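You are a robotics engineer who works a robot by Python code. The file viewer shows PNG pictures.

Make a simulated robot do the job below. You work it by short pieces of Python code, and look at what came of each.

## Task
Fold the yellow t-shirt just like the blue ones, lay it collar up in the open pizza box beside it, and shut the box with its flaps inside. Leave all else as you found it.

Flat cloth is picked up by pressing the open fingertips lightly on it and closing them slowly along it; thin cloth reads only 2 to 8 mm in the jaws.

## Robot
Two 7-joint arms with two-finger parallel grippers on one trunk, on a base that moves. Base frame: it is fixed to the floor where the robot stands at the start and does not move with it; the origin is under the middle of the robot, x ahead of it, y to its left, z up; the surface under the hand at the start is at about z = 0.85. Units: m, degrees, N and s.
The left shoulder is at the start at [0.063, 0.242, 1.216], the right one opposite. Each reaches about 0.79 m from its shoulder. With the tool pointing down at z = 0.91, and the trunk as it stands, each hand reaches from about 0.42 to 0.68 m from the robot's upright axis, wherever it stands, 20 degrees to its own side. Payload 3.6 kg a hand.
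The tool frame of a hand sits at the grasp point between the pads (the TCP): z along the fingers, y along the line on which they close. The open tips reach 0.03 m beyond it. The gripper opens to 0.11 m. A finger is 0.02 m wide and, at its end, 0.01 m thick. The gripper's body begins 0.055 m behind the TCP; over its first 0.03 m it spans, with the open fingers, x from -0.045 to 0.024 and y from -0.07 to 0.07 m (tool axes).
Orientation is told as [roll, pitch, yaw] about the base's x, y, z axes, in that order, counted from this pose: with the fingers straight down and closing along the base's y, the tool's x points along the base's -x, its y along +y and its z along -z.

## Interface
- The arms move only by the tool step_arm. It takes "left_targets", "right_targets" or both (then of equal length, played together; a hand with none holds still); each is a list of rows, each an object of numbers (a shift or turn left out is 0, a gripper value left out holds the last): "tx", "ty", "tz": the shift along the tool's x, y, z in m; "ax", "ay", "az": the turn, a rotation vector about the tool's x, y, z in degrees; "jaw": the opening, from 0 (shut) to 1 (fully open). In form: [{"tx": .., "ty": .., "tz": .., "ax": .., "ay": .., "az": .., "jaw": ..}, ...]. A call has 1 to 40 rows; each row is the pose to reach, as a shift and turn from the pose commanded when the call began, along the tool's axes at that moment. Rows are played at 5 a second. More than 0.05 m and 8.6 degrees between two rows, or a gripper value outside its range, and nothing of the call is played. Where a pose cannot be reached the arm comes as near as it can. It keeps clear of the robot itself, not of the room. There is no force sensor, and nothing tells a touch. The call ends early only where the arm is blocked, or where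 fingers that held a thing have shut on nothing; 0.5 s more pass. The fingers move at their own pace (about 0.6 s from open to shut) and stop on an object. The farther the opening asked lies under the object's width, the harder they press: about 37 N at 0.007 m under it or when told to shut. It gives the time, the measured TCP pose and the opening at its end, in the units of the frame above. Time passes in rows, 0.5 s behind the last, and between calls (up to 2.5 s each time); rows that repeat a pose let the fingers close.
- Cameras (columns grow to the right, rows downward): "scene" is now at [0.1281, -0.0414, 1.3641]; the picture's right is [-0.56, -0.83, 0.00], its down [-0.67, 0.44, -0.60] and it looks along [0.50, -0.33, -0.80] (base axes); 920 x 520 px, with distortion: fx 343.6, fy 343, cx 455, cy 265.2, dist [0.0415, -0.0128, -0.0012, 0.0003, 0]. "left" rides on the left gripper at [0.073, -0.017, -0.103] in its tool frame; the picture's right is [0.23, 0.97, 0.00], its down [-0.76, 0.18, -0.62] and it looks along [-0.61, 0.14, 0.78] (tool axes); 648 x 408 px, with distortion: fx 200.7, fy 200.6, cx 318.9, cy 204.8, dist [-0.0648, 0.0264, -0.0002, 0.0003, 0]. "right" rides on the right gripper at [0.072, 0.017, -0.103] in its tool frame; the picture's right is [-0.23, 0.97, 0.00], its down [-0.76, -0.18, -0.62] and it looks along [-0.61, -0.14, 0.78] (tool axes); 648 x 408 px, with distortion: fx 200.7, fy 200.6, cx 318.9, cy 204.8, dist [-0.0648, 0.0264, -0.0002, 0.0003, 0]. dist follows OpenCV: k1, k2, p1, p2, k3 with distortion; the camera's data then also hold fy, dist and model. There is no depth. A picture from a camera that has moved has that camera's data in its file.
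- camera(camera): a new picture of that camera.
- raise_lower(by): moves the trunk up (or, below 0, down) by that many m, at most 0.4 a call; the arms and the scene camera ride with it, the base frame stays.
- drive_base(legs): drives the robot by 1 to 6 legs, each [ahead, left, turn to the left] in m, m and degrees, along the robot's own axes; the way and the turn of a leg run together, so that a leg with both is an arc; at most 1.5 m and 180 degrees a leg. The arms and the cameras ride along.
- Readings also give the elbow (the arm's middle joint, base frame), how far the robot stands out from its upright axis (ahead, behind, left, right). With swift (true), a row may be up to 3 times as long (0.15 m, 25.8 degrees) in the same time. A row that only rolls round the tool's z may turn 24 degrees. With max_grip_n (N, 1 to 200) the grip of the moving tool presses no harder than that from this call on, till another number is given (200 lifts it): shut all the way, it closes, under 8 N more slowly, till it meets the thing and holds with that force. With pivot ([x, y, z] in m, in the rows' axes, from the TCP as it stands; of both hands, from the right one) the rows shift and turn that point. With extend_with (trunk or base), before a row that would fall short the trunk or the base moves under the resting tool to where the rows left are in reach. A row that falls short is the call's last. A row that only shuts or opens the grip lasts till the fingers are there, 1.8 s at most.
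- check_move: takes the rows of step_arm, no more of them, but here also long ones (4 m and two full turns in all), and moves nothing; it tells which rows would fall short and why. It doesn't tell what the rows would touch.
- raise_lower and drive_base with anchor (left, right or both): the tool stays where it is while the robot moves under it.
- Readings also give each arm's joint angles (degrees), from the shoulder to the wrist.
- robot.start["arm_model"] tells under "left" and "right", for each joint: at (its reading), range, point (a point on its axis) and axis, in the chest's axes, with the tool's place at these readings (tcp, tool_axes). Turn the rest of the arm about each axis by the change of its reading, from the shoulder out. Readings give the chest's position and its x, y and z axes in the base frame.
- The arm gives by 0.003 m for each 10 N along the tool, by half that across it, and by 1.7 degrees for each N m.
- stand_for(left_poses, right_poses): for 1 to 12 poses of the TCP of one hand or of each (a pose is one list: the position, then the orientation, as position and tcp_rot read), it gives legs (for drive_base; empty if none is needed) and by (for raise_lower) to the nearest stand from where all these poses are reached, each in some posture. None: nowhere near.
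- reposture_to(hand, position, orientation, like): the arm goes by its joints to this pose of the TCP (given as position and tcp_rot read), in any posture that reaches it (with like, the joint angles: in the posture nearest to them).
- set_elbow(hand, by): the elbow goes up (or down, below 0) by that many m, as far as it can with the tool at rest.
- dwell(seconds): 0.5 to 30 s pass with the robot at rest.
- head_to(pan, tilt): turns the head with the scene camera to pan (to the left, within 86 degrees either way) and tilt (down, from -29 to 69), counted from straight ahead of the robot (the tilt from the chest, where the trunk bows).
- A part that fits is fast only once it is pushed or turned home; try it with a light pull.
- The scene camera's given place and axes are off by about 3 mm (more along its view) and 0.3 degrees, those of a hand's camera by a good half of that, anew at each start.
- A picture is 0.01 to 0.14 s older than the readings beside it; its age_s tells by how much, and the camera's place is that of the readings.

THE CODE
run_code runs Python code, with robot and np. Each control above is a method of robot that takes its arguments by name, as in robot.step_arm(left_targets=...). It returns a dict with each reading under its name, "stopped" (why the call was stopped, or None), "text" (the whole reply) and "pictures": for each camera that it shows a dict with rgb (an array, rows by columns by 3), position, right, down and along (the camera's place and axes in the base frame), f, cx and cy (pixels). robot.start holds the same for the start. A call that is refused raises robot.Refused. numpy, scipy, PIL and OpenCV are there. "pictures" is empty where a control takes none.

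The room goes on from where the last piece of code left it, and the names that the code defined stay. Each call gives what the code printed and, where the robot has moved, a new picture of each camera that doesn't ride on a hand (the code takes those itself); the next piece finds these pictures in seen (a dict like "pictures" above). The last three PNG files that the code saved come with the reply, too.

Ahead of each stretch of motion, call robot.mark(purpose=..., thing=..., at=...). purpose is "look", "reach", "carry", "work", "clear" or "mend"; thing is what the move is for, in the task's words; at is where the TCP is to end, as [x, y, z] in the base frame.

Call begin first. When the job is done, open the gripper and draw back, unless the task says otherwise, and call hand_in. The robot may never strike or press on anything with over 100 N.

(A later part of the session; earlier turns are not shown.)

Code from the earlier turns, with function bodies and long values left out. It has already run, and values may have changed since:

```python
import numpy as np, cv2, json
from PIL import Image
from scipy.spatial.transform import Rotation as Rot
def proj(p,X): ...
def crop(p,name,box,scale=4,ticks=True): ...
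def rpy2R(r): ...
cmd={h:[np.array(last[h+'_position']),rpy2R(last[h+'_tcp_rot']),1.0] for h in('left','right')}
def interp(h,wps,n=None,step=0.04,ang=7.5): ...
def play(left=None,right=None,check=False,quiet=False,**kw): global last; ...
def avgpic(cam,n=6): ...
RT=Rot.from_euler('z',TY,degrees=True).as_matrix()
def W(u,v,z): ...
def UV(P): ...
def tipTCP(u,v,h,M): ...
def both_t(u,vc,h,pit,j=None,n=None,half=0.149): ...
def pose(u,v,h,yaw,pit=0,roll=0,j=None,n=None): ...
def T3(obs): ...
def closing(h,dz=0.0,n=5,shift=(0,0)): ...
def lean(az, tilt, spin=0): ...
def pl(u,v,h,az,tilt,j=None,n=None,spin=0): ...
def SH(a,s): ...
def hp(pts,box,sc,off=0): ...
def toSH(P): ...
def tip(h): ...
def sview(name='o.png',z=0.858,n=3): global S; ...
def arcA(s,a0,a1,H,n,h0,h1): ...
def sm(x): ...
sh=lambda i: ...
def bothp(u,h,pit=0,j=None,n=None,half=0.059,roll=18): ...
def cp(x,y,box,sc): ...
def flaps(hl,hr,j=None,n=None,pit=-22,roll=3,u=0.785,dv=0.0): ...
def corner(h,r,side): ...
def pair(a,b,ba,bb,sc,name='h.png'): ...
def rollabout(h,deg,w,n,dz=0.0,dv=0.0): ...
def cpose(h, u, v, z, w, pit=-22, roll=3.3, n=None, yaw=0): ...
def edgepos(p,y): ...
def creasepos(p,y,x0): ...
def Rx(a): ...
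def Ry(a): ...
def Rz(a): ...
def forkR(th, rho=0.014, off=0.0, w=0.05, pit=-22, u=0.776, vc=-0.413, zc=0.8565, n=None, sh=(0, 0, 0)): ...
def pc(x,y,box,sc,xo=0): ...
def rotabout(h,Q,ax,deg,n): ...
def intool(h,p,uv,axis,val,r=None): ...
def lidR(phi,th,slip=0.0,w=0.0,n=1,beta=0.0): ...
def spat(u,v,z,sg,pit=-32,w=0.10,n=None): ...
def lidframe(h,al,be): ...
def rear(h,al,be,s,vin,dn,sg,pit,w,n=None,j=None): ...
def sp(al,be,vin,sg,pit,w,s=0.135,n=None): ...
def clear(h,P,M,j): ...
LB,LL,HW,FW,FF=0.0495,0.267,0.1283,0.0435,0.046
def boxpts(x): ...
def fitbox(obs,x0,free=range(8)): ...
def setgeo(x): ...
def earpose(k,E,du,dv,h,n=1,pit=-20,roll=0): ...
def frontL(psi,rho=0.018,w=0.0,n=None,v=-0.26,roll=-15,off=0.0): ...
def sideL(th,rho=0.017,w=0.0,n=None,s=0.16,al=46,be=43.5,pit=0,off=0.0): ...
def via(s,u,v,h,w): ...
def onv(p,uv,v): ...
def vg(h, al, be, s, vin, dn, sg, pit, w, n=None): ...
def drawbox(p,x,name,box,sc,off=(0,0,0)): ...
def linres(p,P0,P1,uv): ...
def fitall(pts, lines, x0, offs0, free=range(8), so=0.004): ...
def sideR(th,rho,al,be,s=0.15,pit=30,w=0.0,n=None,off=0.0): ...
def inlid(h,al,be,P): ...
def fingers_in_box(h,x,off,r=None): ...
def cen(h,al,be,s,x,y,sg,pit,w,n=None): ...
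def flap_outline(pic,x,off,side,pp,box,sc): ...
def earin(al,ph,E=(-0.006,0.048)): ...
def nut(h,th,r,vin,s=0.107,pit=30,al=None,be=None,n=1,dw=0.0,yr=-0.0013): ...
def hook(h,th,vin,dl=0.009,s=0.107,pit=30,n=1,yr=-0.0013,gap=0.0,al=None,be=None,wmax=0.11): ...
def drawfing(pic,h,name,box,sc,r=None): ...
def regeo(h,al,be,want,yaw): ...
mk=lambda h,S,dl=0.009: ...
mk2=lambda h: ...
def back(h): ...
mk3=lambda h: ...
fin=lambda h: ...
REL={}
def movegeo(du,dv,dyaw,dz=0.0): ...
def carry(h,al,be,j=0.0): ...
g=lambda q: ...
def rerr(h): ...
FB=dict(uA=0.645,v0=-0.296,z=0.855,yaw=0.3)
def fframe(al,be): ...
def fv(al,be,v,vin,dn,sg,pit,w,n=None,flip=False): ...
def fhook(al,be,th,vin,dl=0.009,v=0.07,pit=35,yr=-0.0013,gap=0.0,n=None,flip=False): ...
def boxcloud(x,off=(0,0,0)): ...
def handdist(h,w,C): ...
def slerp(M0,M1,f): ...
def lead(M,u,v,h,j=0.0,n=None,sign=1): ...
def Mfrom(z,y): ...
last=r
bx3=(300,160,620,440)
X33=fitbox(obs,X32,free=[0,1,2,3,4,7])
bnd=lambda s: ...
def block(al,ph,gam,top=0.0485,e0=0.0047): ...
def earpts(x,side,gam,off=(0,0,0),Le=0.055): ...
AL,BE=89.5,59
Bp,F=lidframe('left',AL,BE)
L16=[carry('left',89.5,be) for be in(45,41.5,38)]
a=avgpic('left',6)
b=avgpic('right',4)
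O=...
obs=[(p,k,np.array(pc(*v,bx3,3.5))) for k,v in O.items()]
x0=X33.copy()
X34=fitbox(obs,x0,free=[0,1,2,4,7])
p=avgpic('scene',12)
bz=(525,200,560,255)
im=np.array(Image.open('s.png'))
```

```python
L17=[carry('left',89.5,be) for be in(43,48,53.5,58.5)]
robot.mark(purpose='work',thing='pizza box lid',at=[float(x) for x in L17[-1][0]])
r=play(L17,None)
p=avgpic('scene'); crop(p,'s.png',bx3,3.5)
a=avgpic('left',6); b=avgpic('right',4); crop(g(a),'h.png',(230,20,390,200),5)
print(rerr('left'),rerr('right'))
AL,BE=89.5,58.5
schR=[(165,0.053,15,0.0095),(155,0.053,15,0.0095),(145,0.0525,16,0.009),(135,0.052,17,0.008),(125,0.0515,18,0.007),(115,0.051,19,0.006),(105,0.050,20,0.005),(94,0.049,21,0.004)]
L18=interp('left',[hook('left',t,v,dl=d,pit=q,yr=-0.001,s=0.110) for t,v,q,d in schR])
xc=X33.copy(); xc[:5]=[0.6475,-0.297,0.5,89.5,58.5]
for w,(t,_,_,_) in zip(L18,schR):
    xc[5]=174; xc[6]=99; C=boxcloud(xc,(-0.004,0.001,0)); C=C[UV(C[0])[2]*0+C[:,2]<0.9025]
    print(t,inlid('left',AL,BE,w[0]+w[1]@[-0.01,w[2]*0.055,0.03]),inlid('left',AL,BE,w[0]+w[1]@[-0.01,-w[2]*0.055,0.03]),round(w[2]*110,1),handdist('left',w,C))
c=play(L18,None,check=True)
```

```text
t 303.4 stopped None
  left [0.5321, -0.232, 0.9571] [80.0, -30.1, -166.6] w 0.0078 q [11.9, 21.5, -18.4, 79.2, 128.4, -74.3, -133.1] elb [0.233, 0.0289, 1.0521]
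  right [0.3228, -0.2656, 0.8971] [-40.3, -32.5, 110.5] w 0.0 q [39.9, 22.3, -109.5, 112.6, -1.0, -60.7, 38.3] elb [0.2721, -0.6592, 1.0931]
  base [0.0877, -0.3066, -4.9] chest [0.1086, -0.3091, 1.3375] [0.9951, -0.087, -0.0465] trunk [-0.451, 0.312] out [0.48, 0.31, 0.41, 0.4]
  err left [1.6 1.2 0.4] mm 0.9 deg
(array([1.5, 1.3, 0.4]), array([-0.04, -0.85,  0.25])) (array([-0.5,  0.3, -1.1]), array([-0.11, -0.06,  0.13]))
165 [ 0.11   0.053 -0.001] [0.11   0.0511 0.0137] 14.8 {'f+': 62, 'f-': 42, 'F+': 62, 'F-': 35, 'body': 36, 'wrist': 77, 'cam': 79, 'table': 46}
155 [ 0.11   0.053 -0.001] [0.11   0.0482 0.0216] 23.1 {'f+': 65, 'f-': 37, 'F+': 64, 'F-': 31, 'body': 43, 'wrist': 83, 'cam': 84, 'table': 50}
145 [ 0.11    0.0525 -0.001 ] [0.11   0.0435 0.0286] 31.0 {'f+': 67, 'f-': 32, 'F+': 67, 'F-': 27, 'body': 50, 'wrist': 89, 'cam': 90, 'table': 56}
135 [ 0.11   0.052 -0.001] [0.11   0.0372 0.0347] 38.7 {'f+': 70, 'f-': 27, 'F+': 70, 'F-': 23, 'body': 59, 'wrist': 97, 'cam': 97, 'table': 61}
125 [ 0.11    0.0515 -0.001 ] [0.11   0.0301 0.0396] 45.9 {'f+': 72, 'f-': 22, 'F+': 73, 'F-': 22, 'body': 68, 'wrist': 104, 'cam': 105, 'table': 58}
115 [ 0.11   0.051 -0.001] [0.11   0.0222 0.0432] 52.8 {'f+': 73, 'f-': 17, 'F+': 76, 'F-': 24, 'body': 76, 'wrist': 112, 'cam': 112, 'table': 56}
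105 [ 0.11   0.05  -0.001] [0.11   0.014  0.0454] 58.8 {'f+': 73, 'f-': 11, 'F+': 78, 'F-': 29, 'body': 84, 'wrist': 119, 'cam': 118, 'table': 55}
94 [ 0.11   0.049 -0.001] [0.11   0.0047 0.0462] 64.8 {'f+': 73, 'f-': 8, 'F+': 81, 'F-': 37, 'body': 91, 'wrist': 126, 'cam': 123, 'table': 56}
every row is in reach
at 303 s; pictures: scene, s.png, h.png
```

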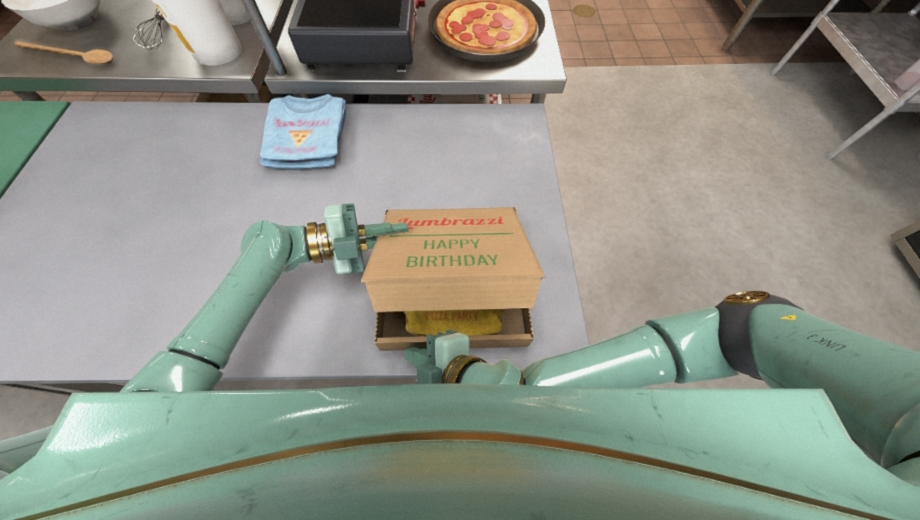

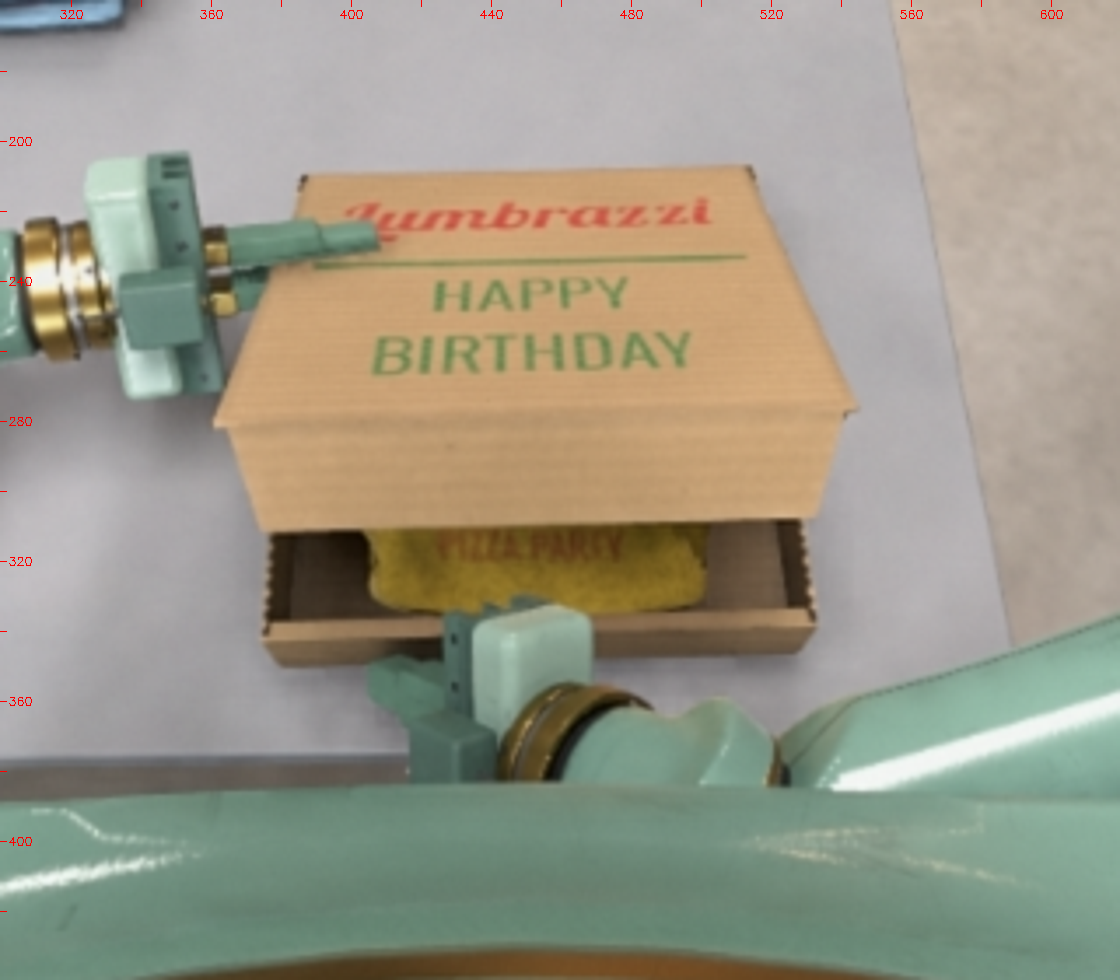

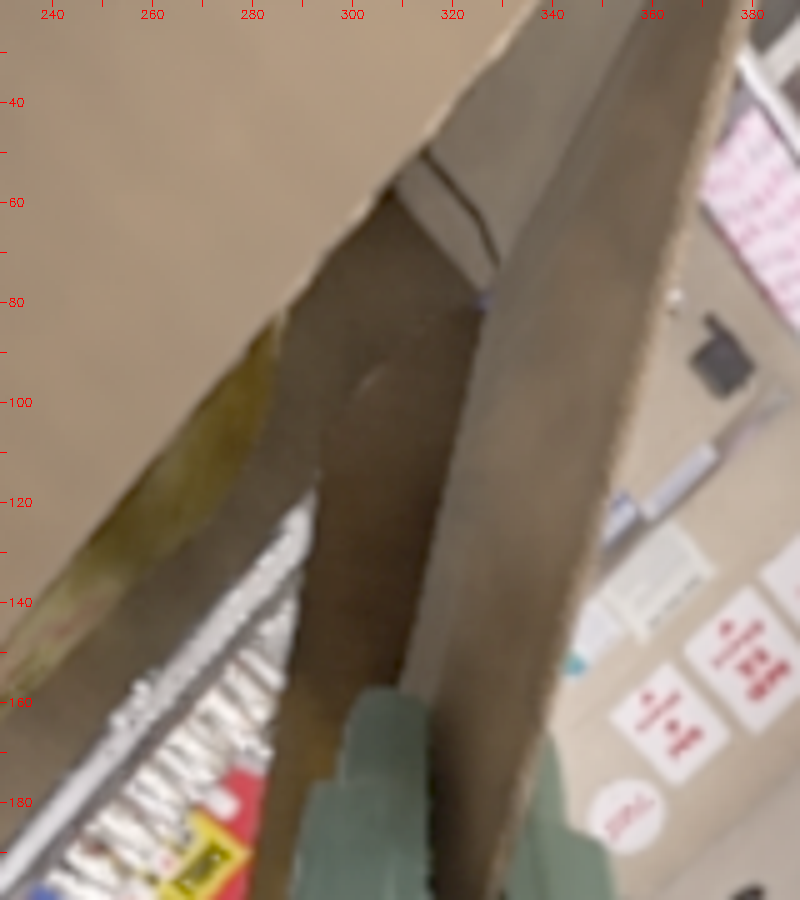

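```python
L18b=[(cmd['left'][0],cmd['left'][1],0.0115/0.11)]+L18
robot.mark(purpose='work',thing='pizza box left flap',at=[float(x) for x in L18b[-1][0]])
r=play(L18b,None,max_grip_n=200)
p=avgpic('scene'); crop(p,'s.png',bx3,3.5)
a=avgpic('left',6); b=avgpic('right',6); Image.fromarray(np.hstack([g(a)['rgb'],g(b)['rgb']])).save('g.png')
crop(dict(b,rgb=np.clip((b['rgb']/255.)**0.5*255,0,255).astype(np.uint8)),'h.png',(40,70,220,240),5)
print(rerr('left'),rerr('right'))
```

```text
t 305.7 stopped None
  left [0.531, -0.215, 0.9596] [40.1, -16.6, -167.8] w 0.0651 q [29.1, 33.2, -38.5, 91.1, 104.3, -86.0, -104.6] elb [0.304, 0.0719, 1.104]
  right [0.3241, -0.2657, 0.897] [-40.4, -32.4, 110.5] w 0.0 q [39.9, 22.3, -109.4, 112.5, -1.1, -60.7, 38.3] elb [0.2721, -0.6592, 1.0931]
  base [0.0877, -0.3066, -4.9] chest [0.1087, -0.3092, 1.3375] [0.9951, -0.087, -0.0466] trunk [-0.451, 0.312] out [0.52, 0.31, 0.47, 0.4]
  err left [ 1.5  0.5 -0.1] mm 0.4 deg
(array([ 1.4,  0.7, -0.1]), array([ 0.1 , -0.03,  0.35])) (array([ 0.8,  0.3, -1.2]), array([-0.16, -0.18,  0.08]))
at 306 s; pictures: scene, s.png, g.png, h.png
```

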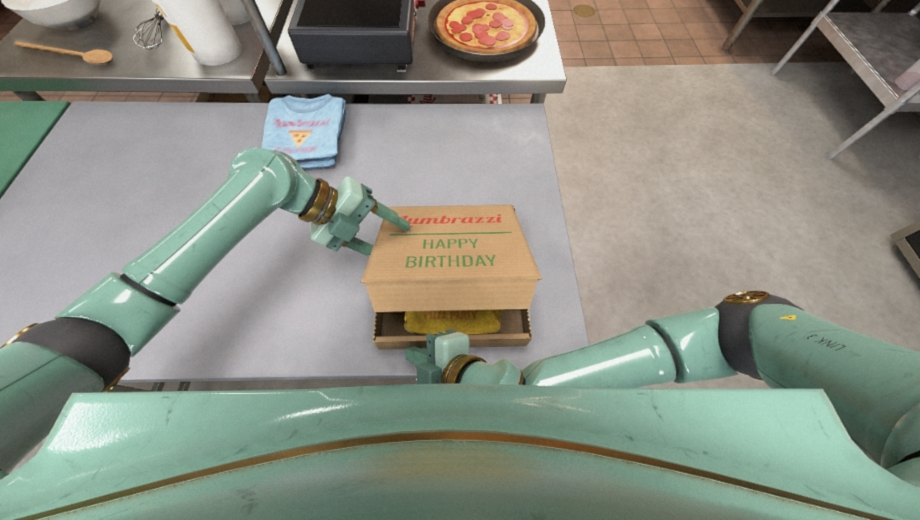

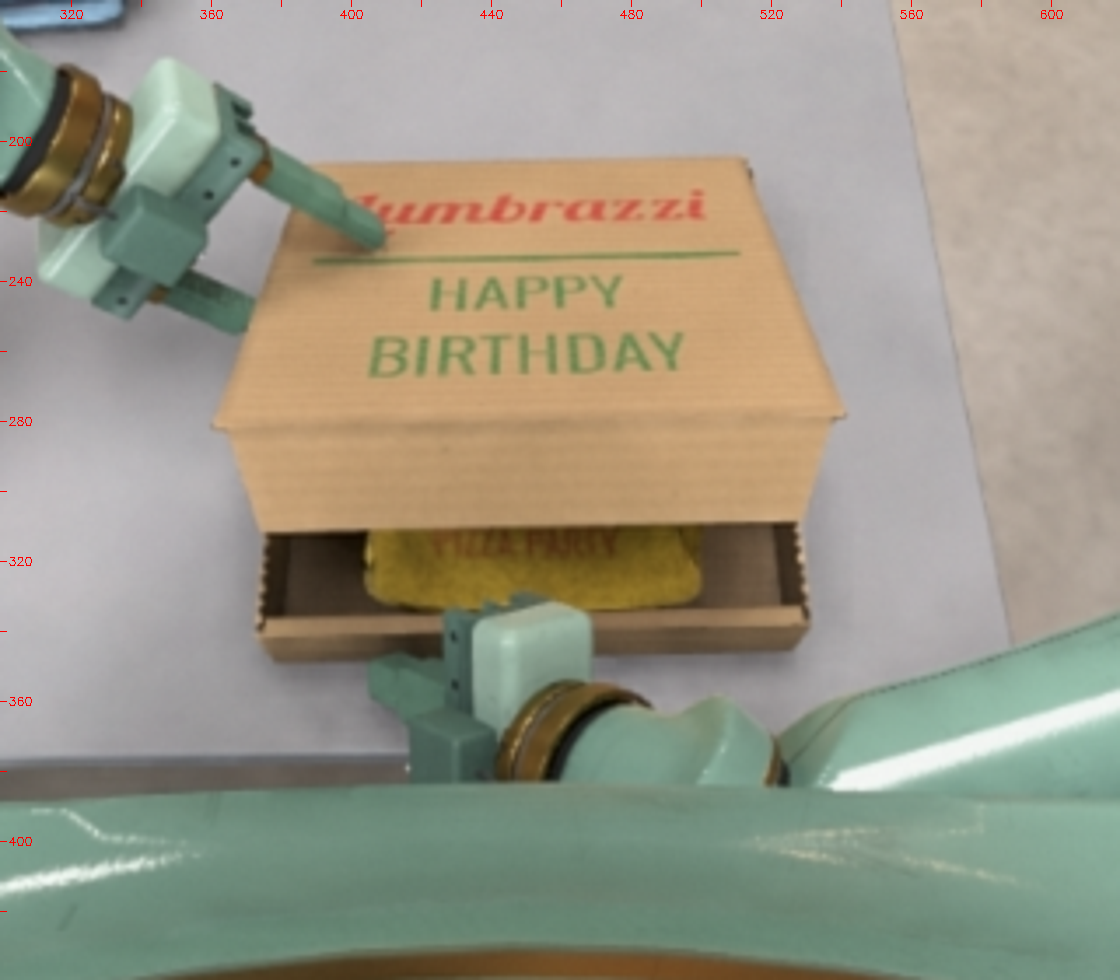

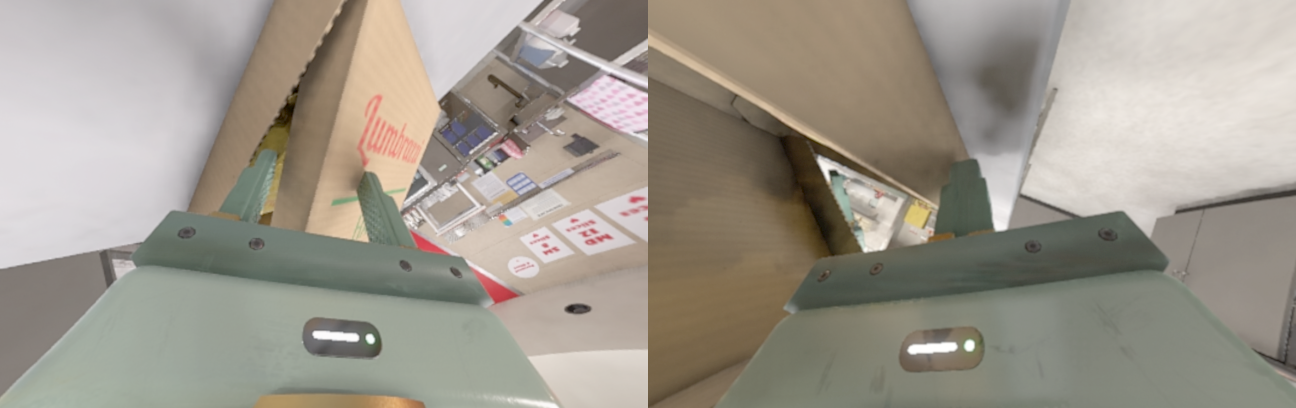

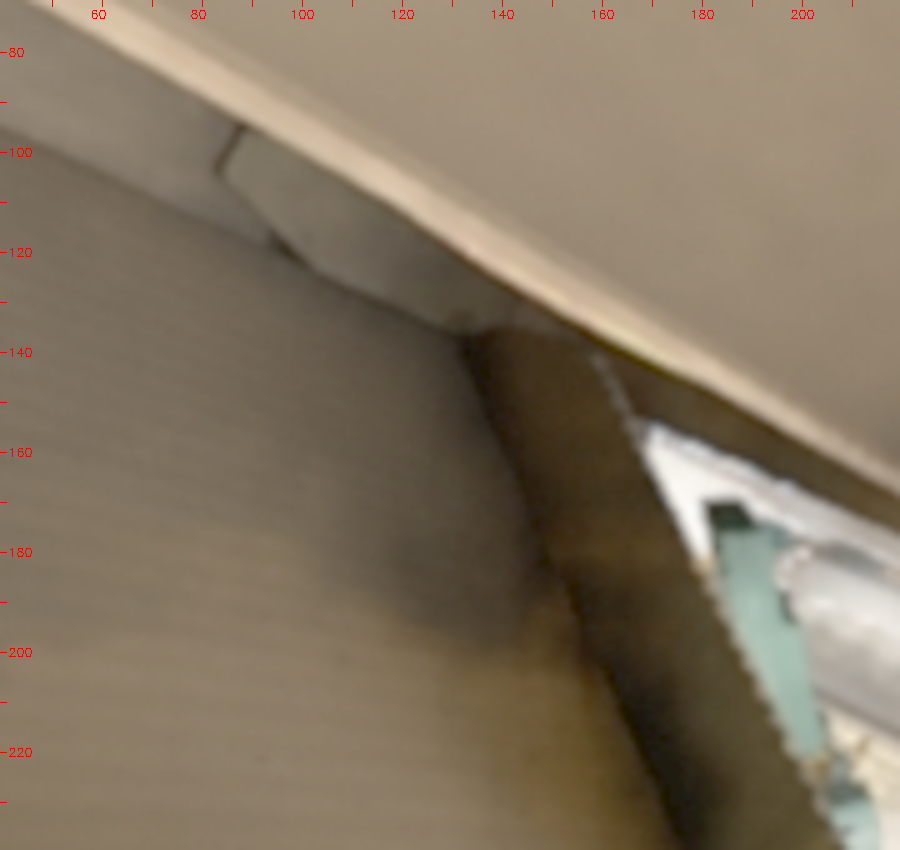

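```python
O={'BR':(748,159),'CL':(213,428),'CR':(846,415),'EL':(260,531),'ER':(804,520),'TL':(256,635),'TR':(810,623),'tL':(275,660),'tR':(793,650)}
obs=[(p,k,np.array(pc(*v,bx3,3.5))) for k,v in O.items()]
x0=X33.copy(); x0[5:7]=99
X35=fitbox(obs,x0,free=[0,1,2,3,4,7])
fingers_in_box('left',X35,(-0.004,0.001,0))
drawbox(g(a),X35,'h.png',(180,0,460,240),4,(-0.004,0.001,0)); drawbox(g(b),X35,'g.png',(0,0,400,300),3,(-0.001,0.003,0.004))
drawbox(p,X35,'s.png',(340,190,570,370),5)
```

```text
uA 0.6506 v0 -0.2943 yaw 0.6 alpha 84.3 beta 66.3 (phi 150.6) L 99.0 R 99.0 front 69.7 tilt 0.0 rms 0.52
left rear [([0.1171, 0.0519, -0.0009], 'r 0.0519 ang -179.0'), ([0.0982, 0.0466, -0.0049], 'r 0.0469 ang -173.9')]
left front [([0.1193, 0.0074, 0.0466], 'r 0.0471 ang 99.0'), ([0.1005, 0.0021, 0.0425], 'r 0.0425 ang 92.8')]
at 306 s; pictures: h.png, g.png, s.png
```

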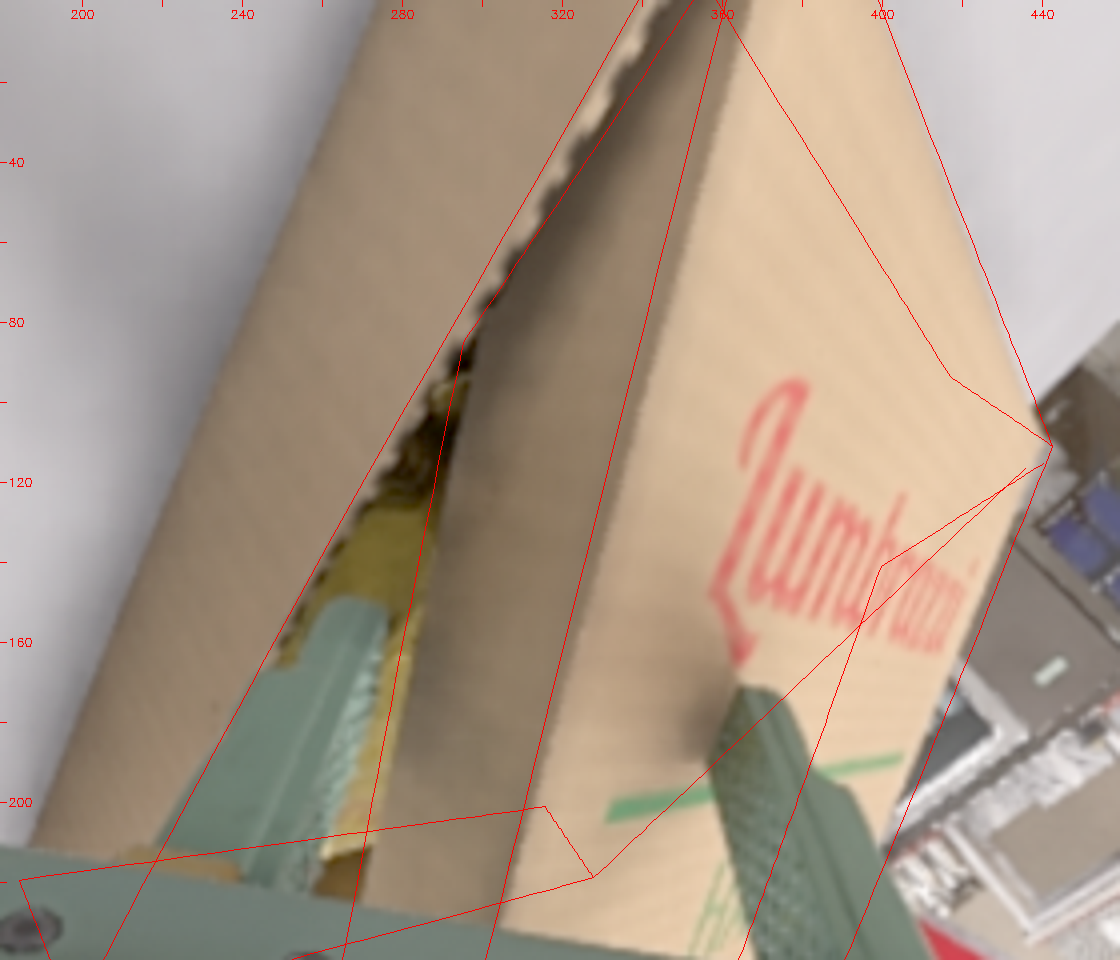

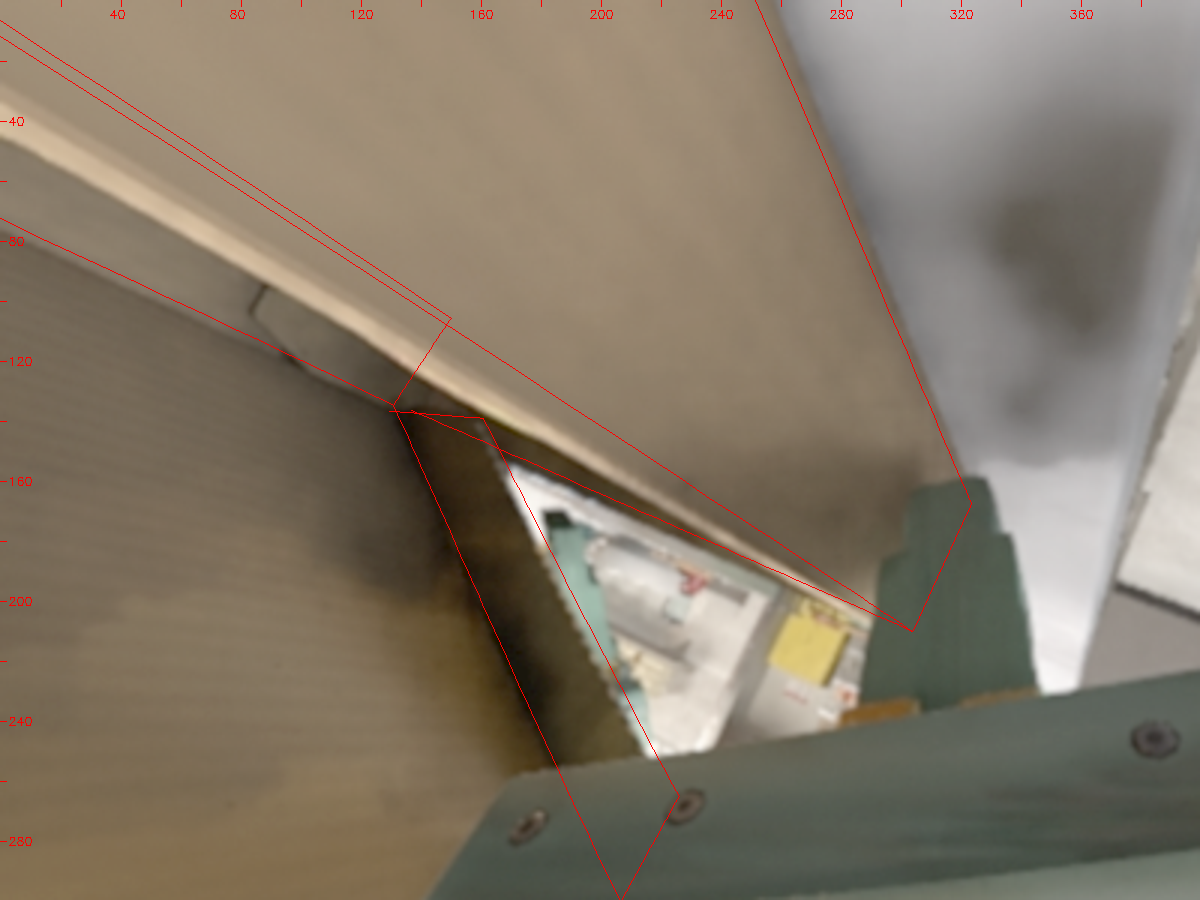

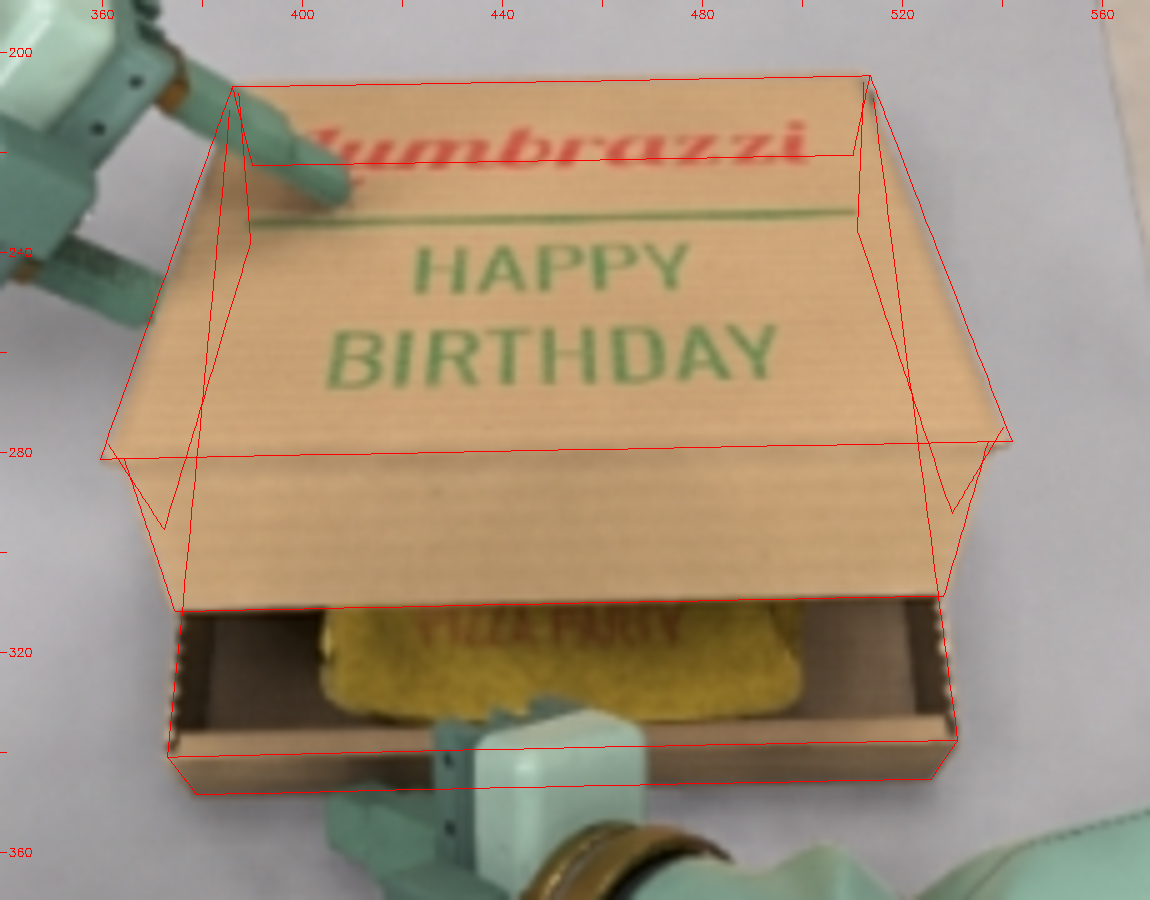

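```python
FB.update(uA=0.6496,v0=-0.2913,z=0.8555,yaw=0.6); AL,BE=84.3,66.3
xc=X35.copy(); xc[7]=63; Cb=boxcloud(xc,(-0.001,0.003,0.0025))
VP=0.04
H0=fhook(AL,BE,62,0.056,v=VP,pit=38,gap=0.007,yr=-0.005); print(fhook.last,(RT.T@H0[1][:,2]).round(2))
MH=H0[1]; M1=cmd['right'][1]
def tipw(u,v,h,M,w,n=None): return (tipTCP(u,v,h,M),M,w/0.11)+((n,) if n else ())
R19=interp('right',[tipw(0.335,-0.235,0.045,slerp(M1,MH,0.15),0.0),tipw(0.325,-0.25,0.09,slerp(M1,MH,0.35),0.0),tipw(0.335,-0.255,0.135,slerp(M1,MH,0.55),0.015),tipw(0.358,-0.255,0.18,slerp(M1,MH,0.75),0.05),
      (H0[0]-0.02*MH[:,2]+RT@[-0.004,0,0.003],slerp(M1,MH,0.97),H0[2]),H0],step=0.048)
for w in R19: print(UV(w[0]+0.03*w[1][:,2]).round(3),round(w[2]*110),handdist('right',w,Cb))
fut=[fhook(87,71,66,0.058,v=VP,pit=38),fhook(88,73,85,0.056,v=VP,pit=38),fhook(88,75,105,0.05,v=VP,pit=38),fv(89,83,VP,0.03,-0.001,-45,38,0.036),fv(90,90,VP,0.025,-0.001,-60,38,0.0)]
c=play(None,R19+fut,check=True)
print((RT.T@cmd['left'][1]).round(2))
```

```text
(54.6, 0.0902) [ 0.08  0.62 -0.78]
[ 0.335 -0.235  0.898] 0 {'f+': 35, 'f-': 26, 'F+': 47, 'F-': 36, 'body': 27, 'wrist': 55, 'cam': 54, 'table': 35}
[ 0.33  -0.242  0.92 ] 0 {'f+': 42, 'f-': 35, 'F+': 60, 'F-': 53, 'body': 18, 'wrist': 47, 'cam': 71, 'table': 57}
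[ 0.325 -0.25   0.943] 0 {'f+': 57, 'f-': 52, 'F+': 78, 'F-': 64, 'body': 16, 'wrist': 48, 'cam': 76, 'table': 84}
[ 0.335 -0.255  0.988] 15 {'f+': 60, 'f-': 35, 'F+': 61, 'F-': 31, 'body': 39, 'wrist': 62, 'cam': 55, 'table': 124}
[ 0.347 -0.255  1.01 ] 32 {'f+': 52, 'f-': 10, 'F+': 58, 'F-': 27, 'body': 48, 'wrist': 71, 'cam': 53, 'table': 144}
[ 0.358 -0.255  1.033] 50 {'f+': 50, 'f-': 15, 'F+': 63, 'F-': 34, 'body': 63, 'wrist': 82, 'cam': 62, 'table': 166}
[ 0.387 -0.257  1.035] 70 {'f+': 32, 'f-': 1, 'F+': 49, 'F-': 22, 'body': 56, 'wrist': 73, 'cam': 47, 'table': 168}
[ 0.416 -0.258  1.036] 90 {'f+': 18, 'f-': 19, 'F+': 39, 'F-': 38, 'body': 53, 'wrist': 70, 'cam': 36, 'table': 171}
[ 0.421 -0.246  1.017] 90 {'f+': 7, 'f-': 6, 'F+': 22, 'F-': 24, 'body': 34, 'wrist': 50, 'cam': 16, 'table': 153}
right hand would fall short: row 2, 3, 4, 5, 6, 7 (row 2: the arm would meet the robot's body; short by 0.023 m and 3.0 degrees; another posture of the arm reaches the last pose; with extend_with the robot looks for a place from which the rows are in reach)
[[ 0.92  0.39 -0.03]
 [ 0.27 -0.68 -0.68]
 [-0.29  0.62 -0.73]]
at 306 s; pictures: scene
```

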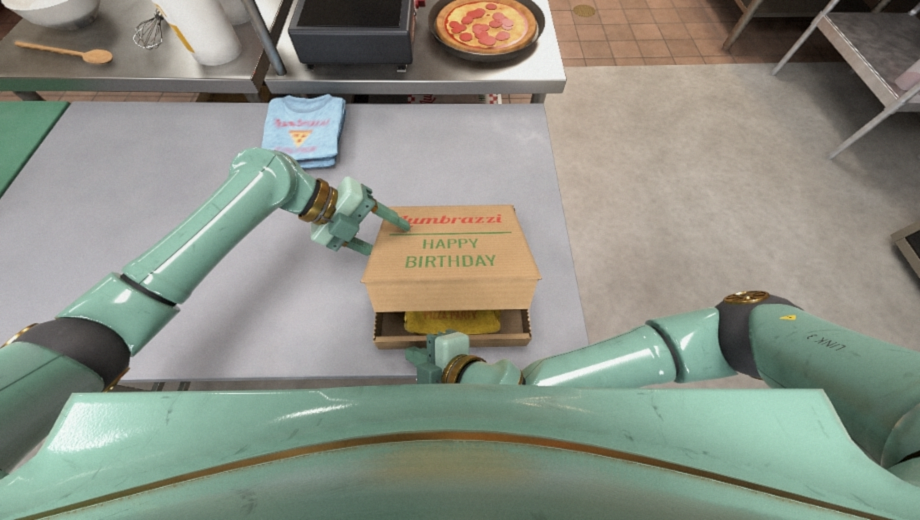

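```python
VP=-0.04
H0=fhook(AL,BE,62,0.056,v=VP,pit=36,gap=0.008,yr=-0.006); MH=H0[1]
Hs=fhook(AL,BE,62,0.056,v=-0.135,pit=36,gap=0.010,yr=-0.009)
R19=interp('right',[tipw(0.343,-0.255,0.032,slerp(M1,MH,0.08),0.0,1),tipw(0.335,-0.345,0.045,slerp(M1,MH,0.3),0.0),tipw(0.347,-0.415,0.08,slerp(M1,MH,0.55),0.025),tipw(0.385,-0.445,0.135,slerp(M1,MH,0.85),0.07),Hs,H0],step=0.049)
for w in R19: print(UV(w[0]+0.03*w[1][:,2]).round(3),round(w[2]*110),handdist('right',w,Cb))
fut=[fhook(87,71,66,0.058,v=VP,pit=36),fhook(88,73,85,0.056,v=VP,pit=36),fhook(88,75,105,0.05,v=VP,pit=36),fv(89,83,VP,0.03,-0.001,-45,36,0.036),fv(90,90,VP,0.025,-0.001,-60,36,0.0)]
c=play(None,R19+fut,check=True)
# left stop poses
for nm,z,y,v,j in(('open',(0.3,-0.05,-0.95),(0,-1,0),-0.265,0.9),('shut',(0.3,-0.3,-0.9),(0,-0.95,0.3),-0.295,0.0),('shut2',(0.35,-0.35,-0.87),(0.3,-0.8,0.4),-0.29,0.0)):
    M=Mfrom(z,y); w=(tipTCP(0.675,v,0.03,M),M,j); xs=X35.copy(); xs[3:5]=[87,70]
    print(nm,handdist('left',w,boxcloud(xs,(-0.004,0,0))),np.degrees(Rot.from_matrix(cmd['left'][1].T@M).magnitude()).round(0))
    play(interp('left',[w]),None,check=True)
```

```text
[ 0.343 -0.255  0.885] 0 {'f+': 27, 'f-': 18, 'F+': 39, 'F-': 26, 'body': 29, 'wrist': 57, 'cam': 43, 'table': 21}
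[ 0.339 -0.3    0.891] 0 {'f+': 32, 'f-': 23, 'F+': 43, 'F-': 30, 'body': 26, 'wrist': 54, 'cam': 54, 'table': 28}
[ 0.335 -0.345  0.898] 0 {'f+': 37, 'f-': 28, 'F+': 48, 'F-': 36, 'body': 22, 'wrist': 54, 'cam': 84, 'table': 35}
[ 0.341 -0.38   0.915] 13 {'f+': 37, 'f-': 20, 'F+': 53, 'F-': 41, 'body': 14, 'wrist': 58, 'cam': 101, 'table': 51}
[ 0.347 -0.415  0.933] 25 {'f+': 43, 'f-': 31, 'F+': 63, 'F-': 47, 'body': 36, 'wrist': 79, 'cam': 121, 'table': 67}
[ 0.366 -0.43   0.96 ] 48 {'f+': 55, 'f-': 29, 'F+': 66, 'F-': 35, 'body': 42, 'wrist': 84, 'cam': 125, 'table': 93}
[ 0.385 -0.445  0.988] 70 {'f+': 53, 'f-': 19, 'F+': 64, 'F-': 32, 'body': 66, 'wrist': 101, 'cam': 130, 'table': 121}
[ 0.403 -0.433  1.004] 81 {'f+': 31, 'f-': 2, 'F+': 49, 'F-': 22, 'body': 68, 'wrist': 103, 'cam': 118, 'table': 137}
[ 0.421 -0.421  1.02 ] 92 {'f+': 16, 'f-': 10, 'F+': 42, 'F-': 36, 'body': 71, 'wrist': 106, 'cam': 112, 'table': 154}
[ 0.421 -0.373  1.019] 92 {'f+': 8, 'f-': 8, 'F+': 24, 'F-': 27, 'body': 43, 'wrist': 77, 'cam': 77, 'table': 153}
[ 0.421 -0.326  1.018] 91 {'f+': 8, 'f-': 7, 'F+': 23, 'F-': 25, 'body': 37, 'wrist': 55, 'cam': 48, 'table': 153}
every row is in reach
open {'f+': 8, 'f-': 10, 'F+': 11, 'F-': 10, 'body': 25, 'wrist': 55, 'cam': 102, 'table': 24} 53.0
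every row is in reach
shut {'f+': 9, 'f-': 8, 'F+': 9, 'F-': 7, 'body': 5, 'wrist': 39, 'cam': 86, 'table': 24} 41.0
every row is in reach
shut2 {'f+': 8, 'f-': 4, 'F+': 8, 'F-': 1, 'body': 0, 'wrist': 28, 'cam': 67, 'table': 24} 31.0
every row is in reach
at 306 s; pictures: scene
```

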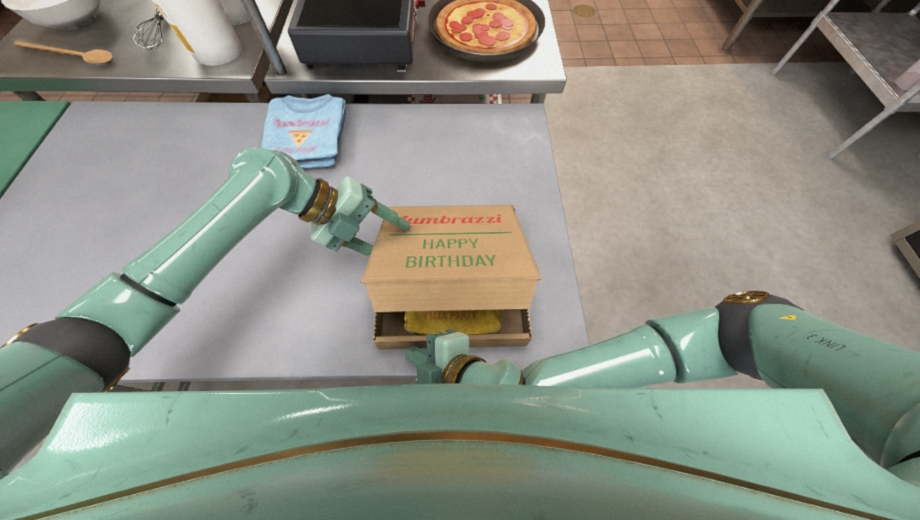

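```python
Hs=fhook(AL,BE,62,0.056,v=-0.165,pit=36,gap=0.010,yr=-0.011)
R19=interp('right',[tipw(0.343,-0.255,0.032,slerp(M1,MH,0.08),0.0,1),tipw(0.333,-0.35,0.042,slerp(M1,MH,0.28),0.0),tipw(0.345,-0.43,0.075,slerp(M1,MH,0.55),0.03),tipw(0.385,-0.468,0.14,slerp(M1,MH,0.85),0.08),Hs,H0],step=0.049)
D=[handdist('right',w,Cb) for w in R19]; print([min(v for k,v in d.items() if v is not None) for d in D])
c=play(None,R19,check=True)
if 'every' in c['text']:
    robot.mark(purpose='reach',thing='pizza box front flap',at=[float(x) for x in R19[-1][0]])
    r=play(None,R19)
    p=avgpic('scene'); crop(p,'s.png',bx3,3.5); drawfing(p,'right','s.png',bx3,3.5)
    b=avgpic('right',4); bq=(120,0,480,280); crop(b,'g.png',bq,3); drawbox(b,X35,'h.png',bq,3,(-0.001,0.003,0.0025)); drawfing(b,'right','h.png',bq,3)
```

```text
[18, 24, 26, 19, 28, 36, 40, 28, 28, 9, 8, 7]
every row is in reach
t 308.7 stopped None
  left [0.5309, -0.2157, 0.96] [40.2, -16.6, -167.9] w 0.0651 q [29.1, 33.2, -38.4, 91.2, 104.4, -86.0, -104.5] elb [0.304, 0.0719, 1.104]
  right [0.391, -0.375, 1.0413] [-7.9, -35.9, 90.8] w 0.09 q [85.2, 40.8, -114.0, 131.0, 64.5, -43.4, 20.8] elb [0.3402, -0.7569, 1.2908]
  base [0.0877, -0.3066, -4.9] chest [0.1086, -0.3097, 1.3367] [0.9951, -0.0871, -0.0469] trunk [-0.451, 0.312] out [0.52, 0.31, 0.47, 0.5]
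  err right [ 0.5  0.1 -1. ] mm 0.2 deg
at 309 s; pictures: scene, s.png, g.png, h.png
```

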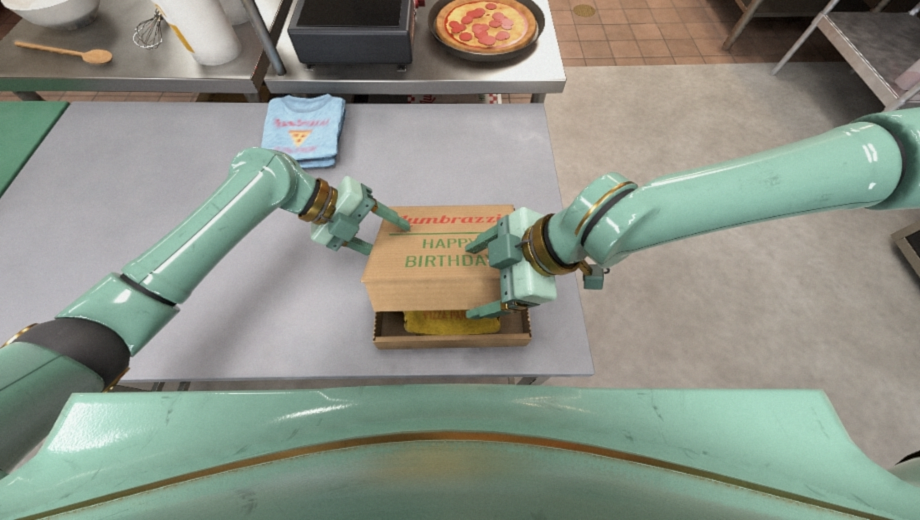

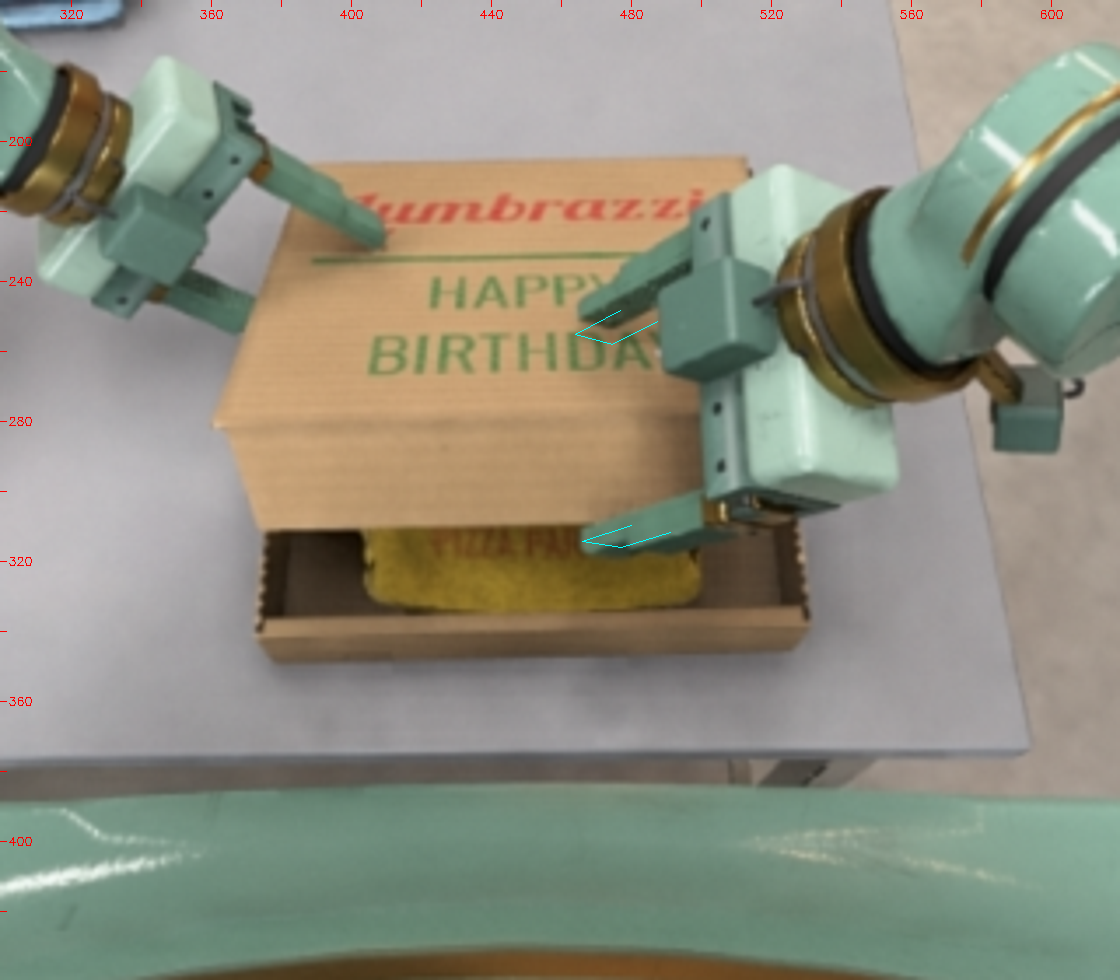

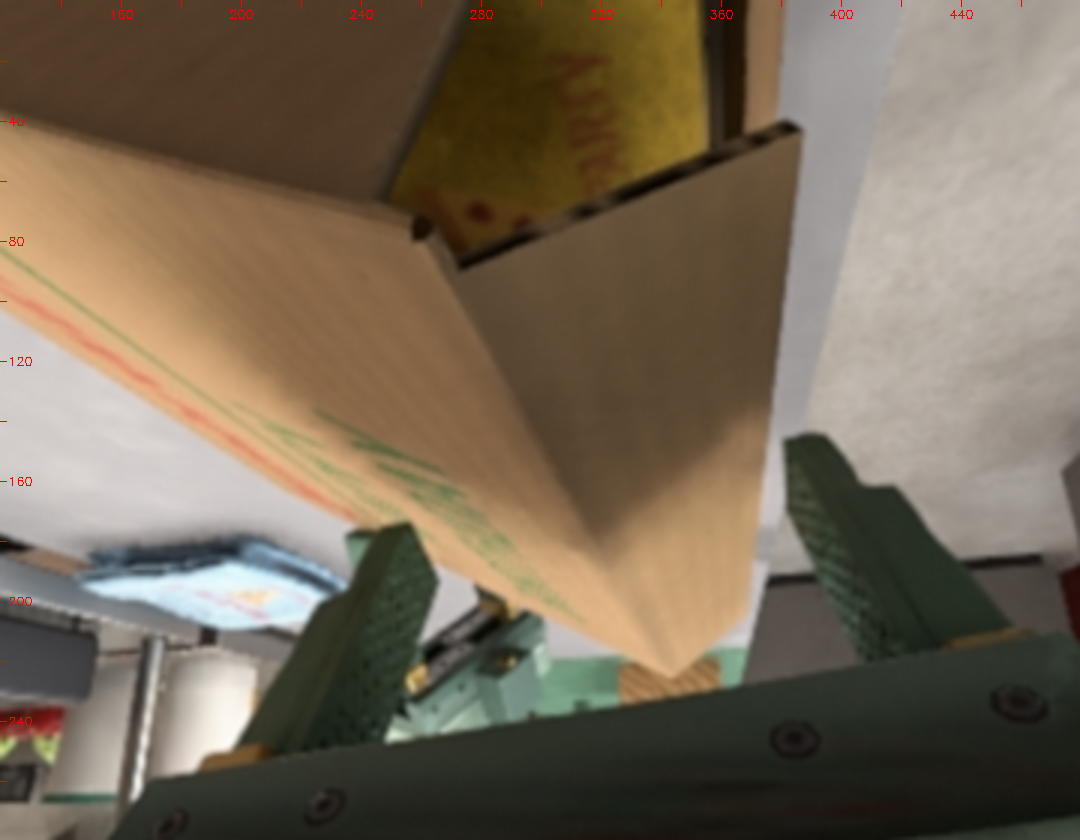

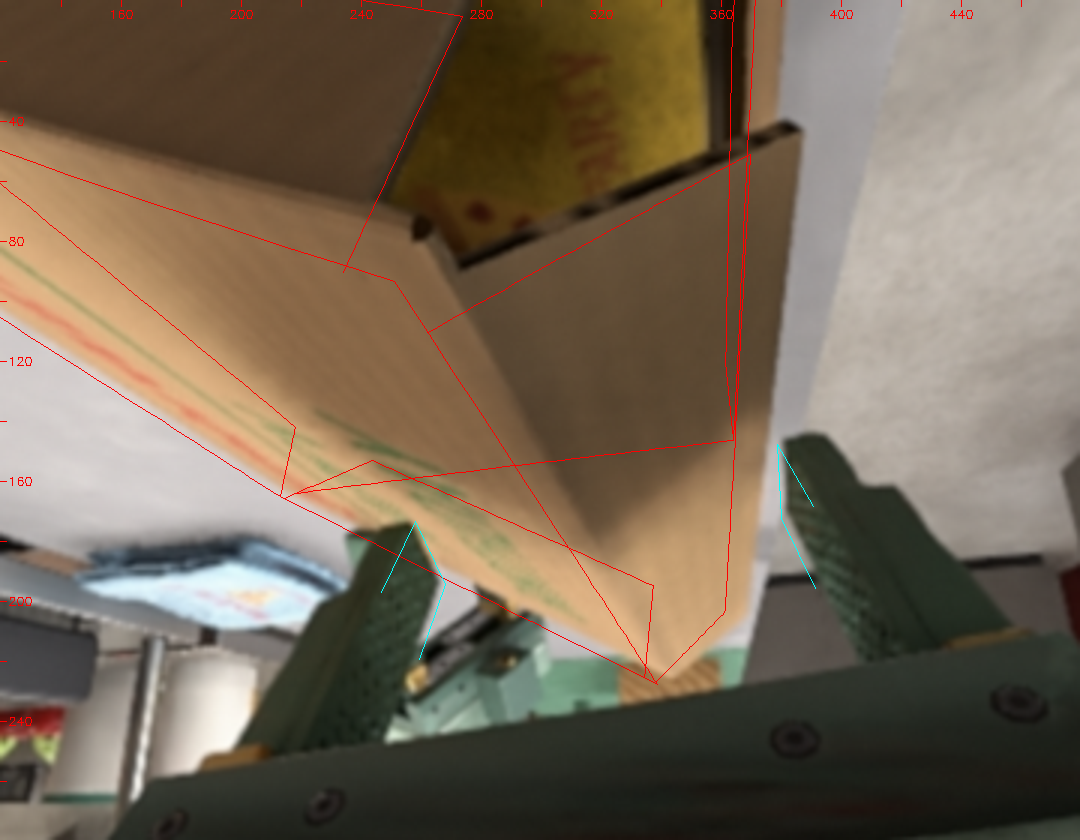

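```python
O={'BR':(748,159),'CL':(213,428),'EL':(260,531),'TL':(256,635),'TR':(810,623),'tL':(275,660),'tR':(793,650)}
pts=[(p,'scene',k,np.array(pc(*v,bx3,3.5))) for k,v in O.items()]
pts+=[(b,'right',k,np.array(pc(*v,bq,3))) for k,v in {'CR':(420,229),'eR':(461,266),'ER':(793,126),'CL':(672,674),'EL':(744,610)}.items()]
lines=[(b,'right','BR','CR',np.array(pc(10,125,bq,3))),(b,'right','BL','CL',np.array(pc(20,325,bq,3))),(b,'right','TL','TR',np.array(pc(783,20,bq,3)))]
X36,OFF3=fitall(pts,lines,X35,[(-0.004,0,0),(-0.003,0.003,0.001)],so=0.004,free=[0,1,2,3,4,7])
drawbox(b,X36,'h.png',bq,3,OFF3[1]); drawfing(b,'right','h.png',bq,3)
def front_fingers(x,off,r=None):
    r=r or last; P=np.array(r['right_position']); M=rpy2R(r['right_tcp_rot']); w=r['right_grip_width']
    Bx=RT@Rz(x[2]); F=Bx@Ry(-x[3]-x[4]); C=W(x[0],x[1],0.853)+RT@np.array(off)+Bx@Ry(-x[3])@[LB,0,0]+F@[LL,0,0]; Ff=np.column_stack([F[:,1],-F[:,0],F[:,2]])
    for nm,sy in(('rear',-1),('front',1)):
        q=Ff.T@(P+M@[0.01,sy*w/2,0.03]-C); print(nm,q.round(4),'r %.4f ang %.1f'%(np.hypot(q[1],q[2]),np.degrees(np.arctan2(q[2],-q[1]))))
    print('C',UV(C).round(4),'edge',(np.array([-np.cos(np.radians(x[7])),np.sin(np.radians(x[7]))])*FF).round(4))
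front_fingers(X36,OFF3[1])
crop(b,'g.png',(0,0,648,408),2,ticks=False)
```

```text
uA 0.6492 v0 -0.2902 yaw 1.9 alpha 82.1 beta 67.5 (phi 149.7) L 99.0 R 99.0 front 65.0 tilt 0.0 rms 2.34 offs mm [-4.   0.   0.  -8.6  4.1 -6.9]
rear [-0.0411  0.049  -0.0129] r 0.0507 ang -165.2
front [-0.0392 -0.0231  0.0409] r 0.0470 ang 60.5
C [ 0.417  -0.2935  1.03  ] edge [-0.0195  0.0417]
at 309 s; pictures: h.png, g.png
```

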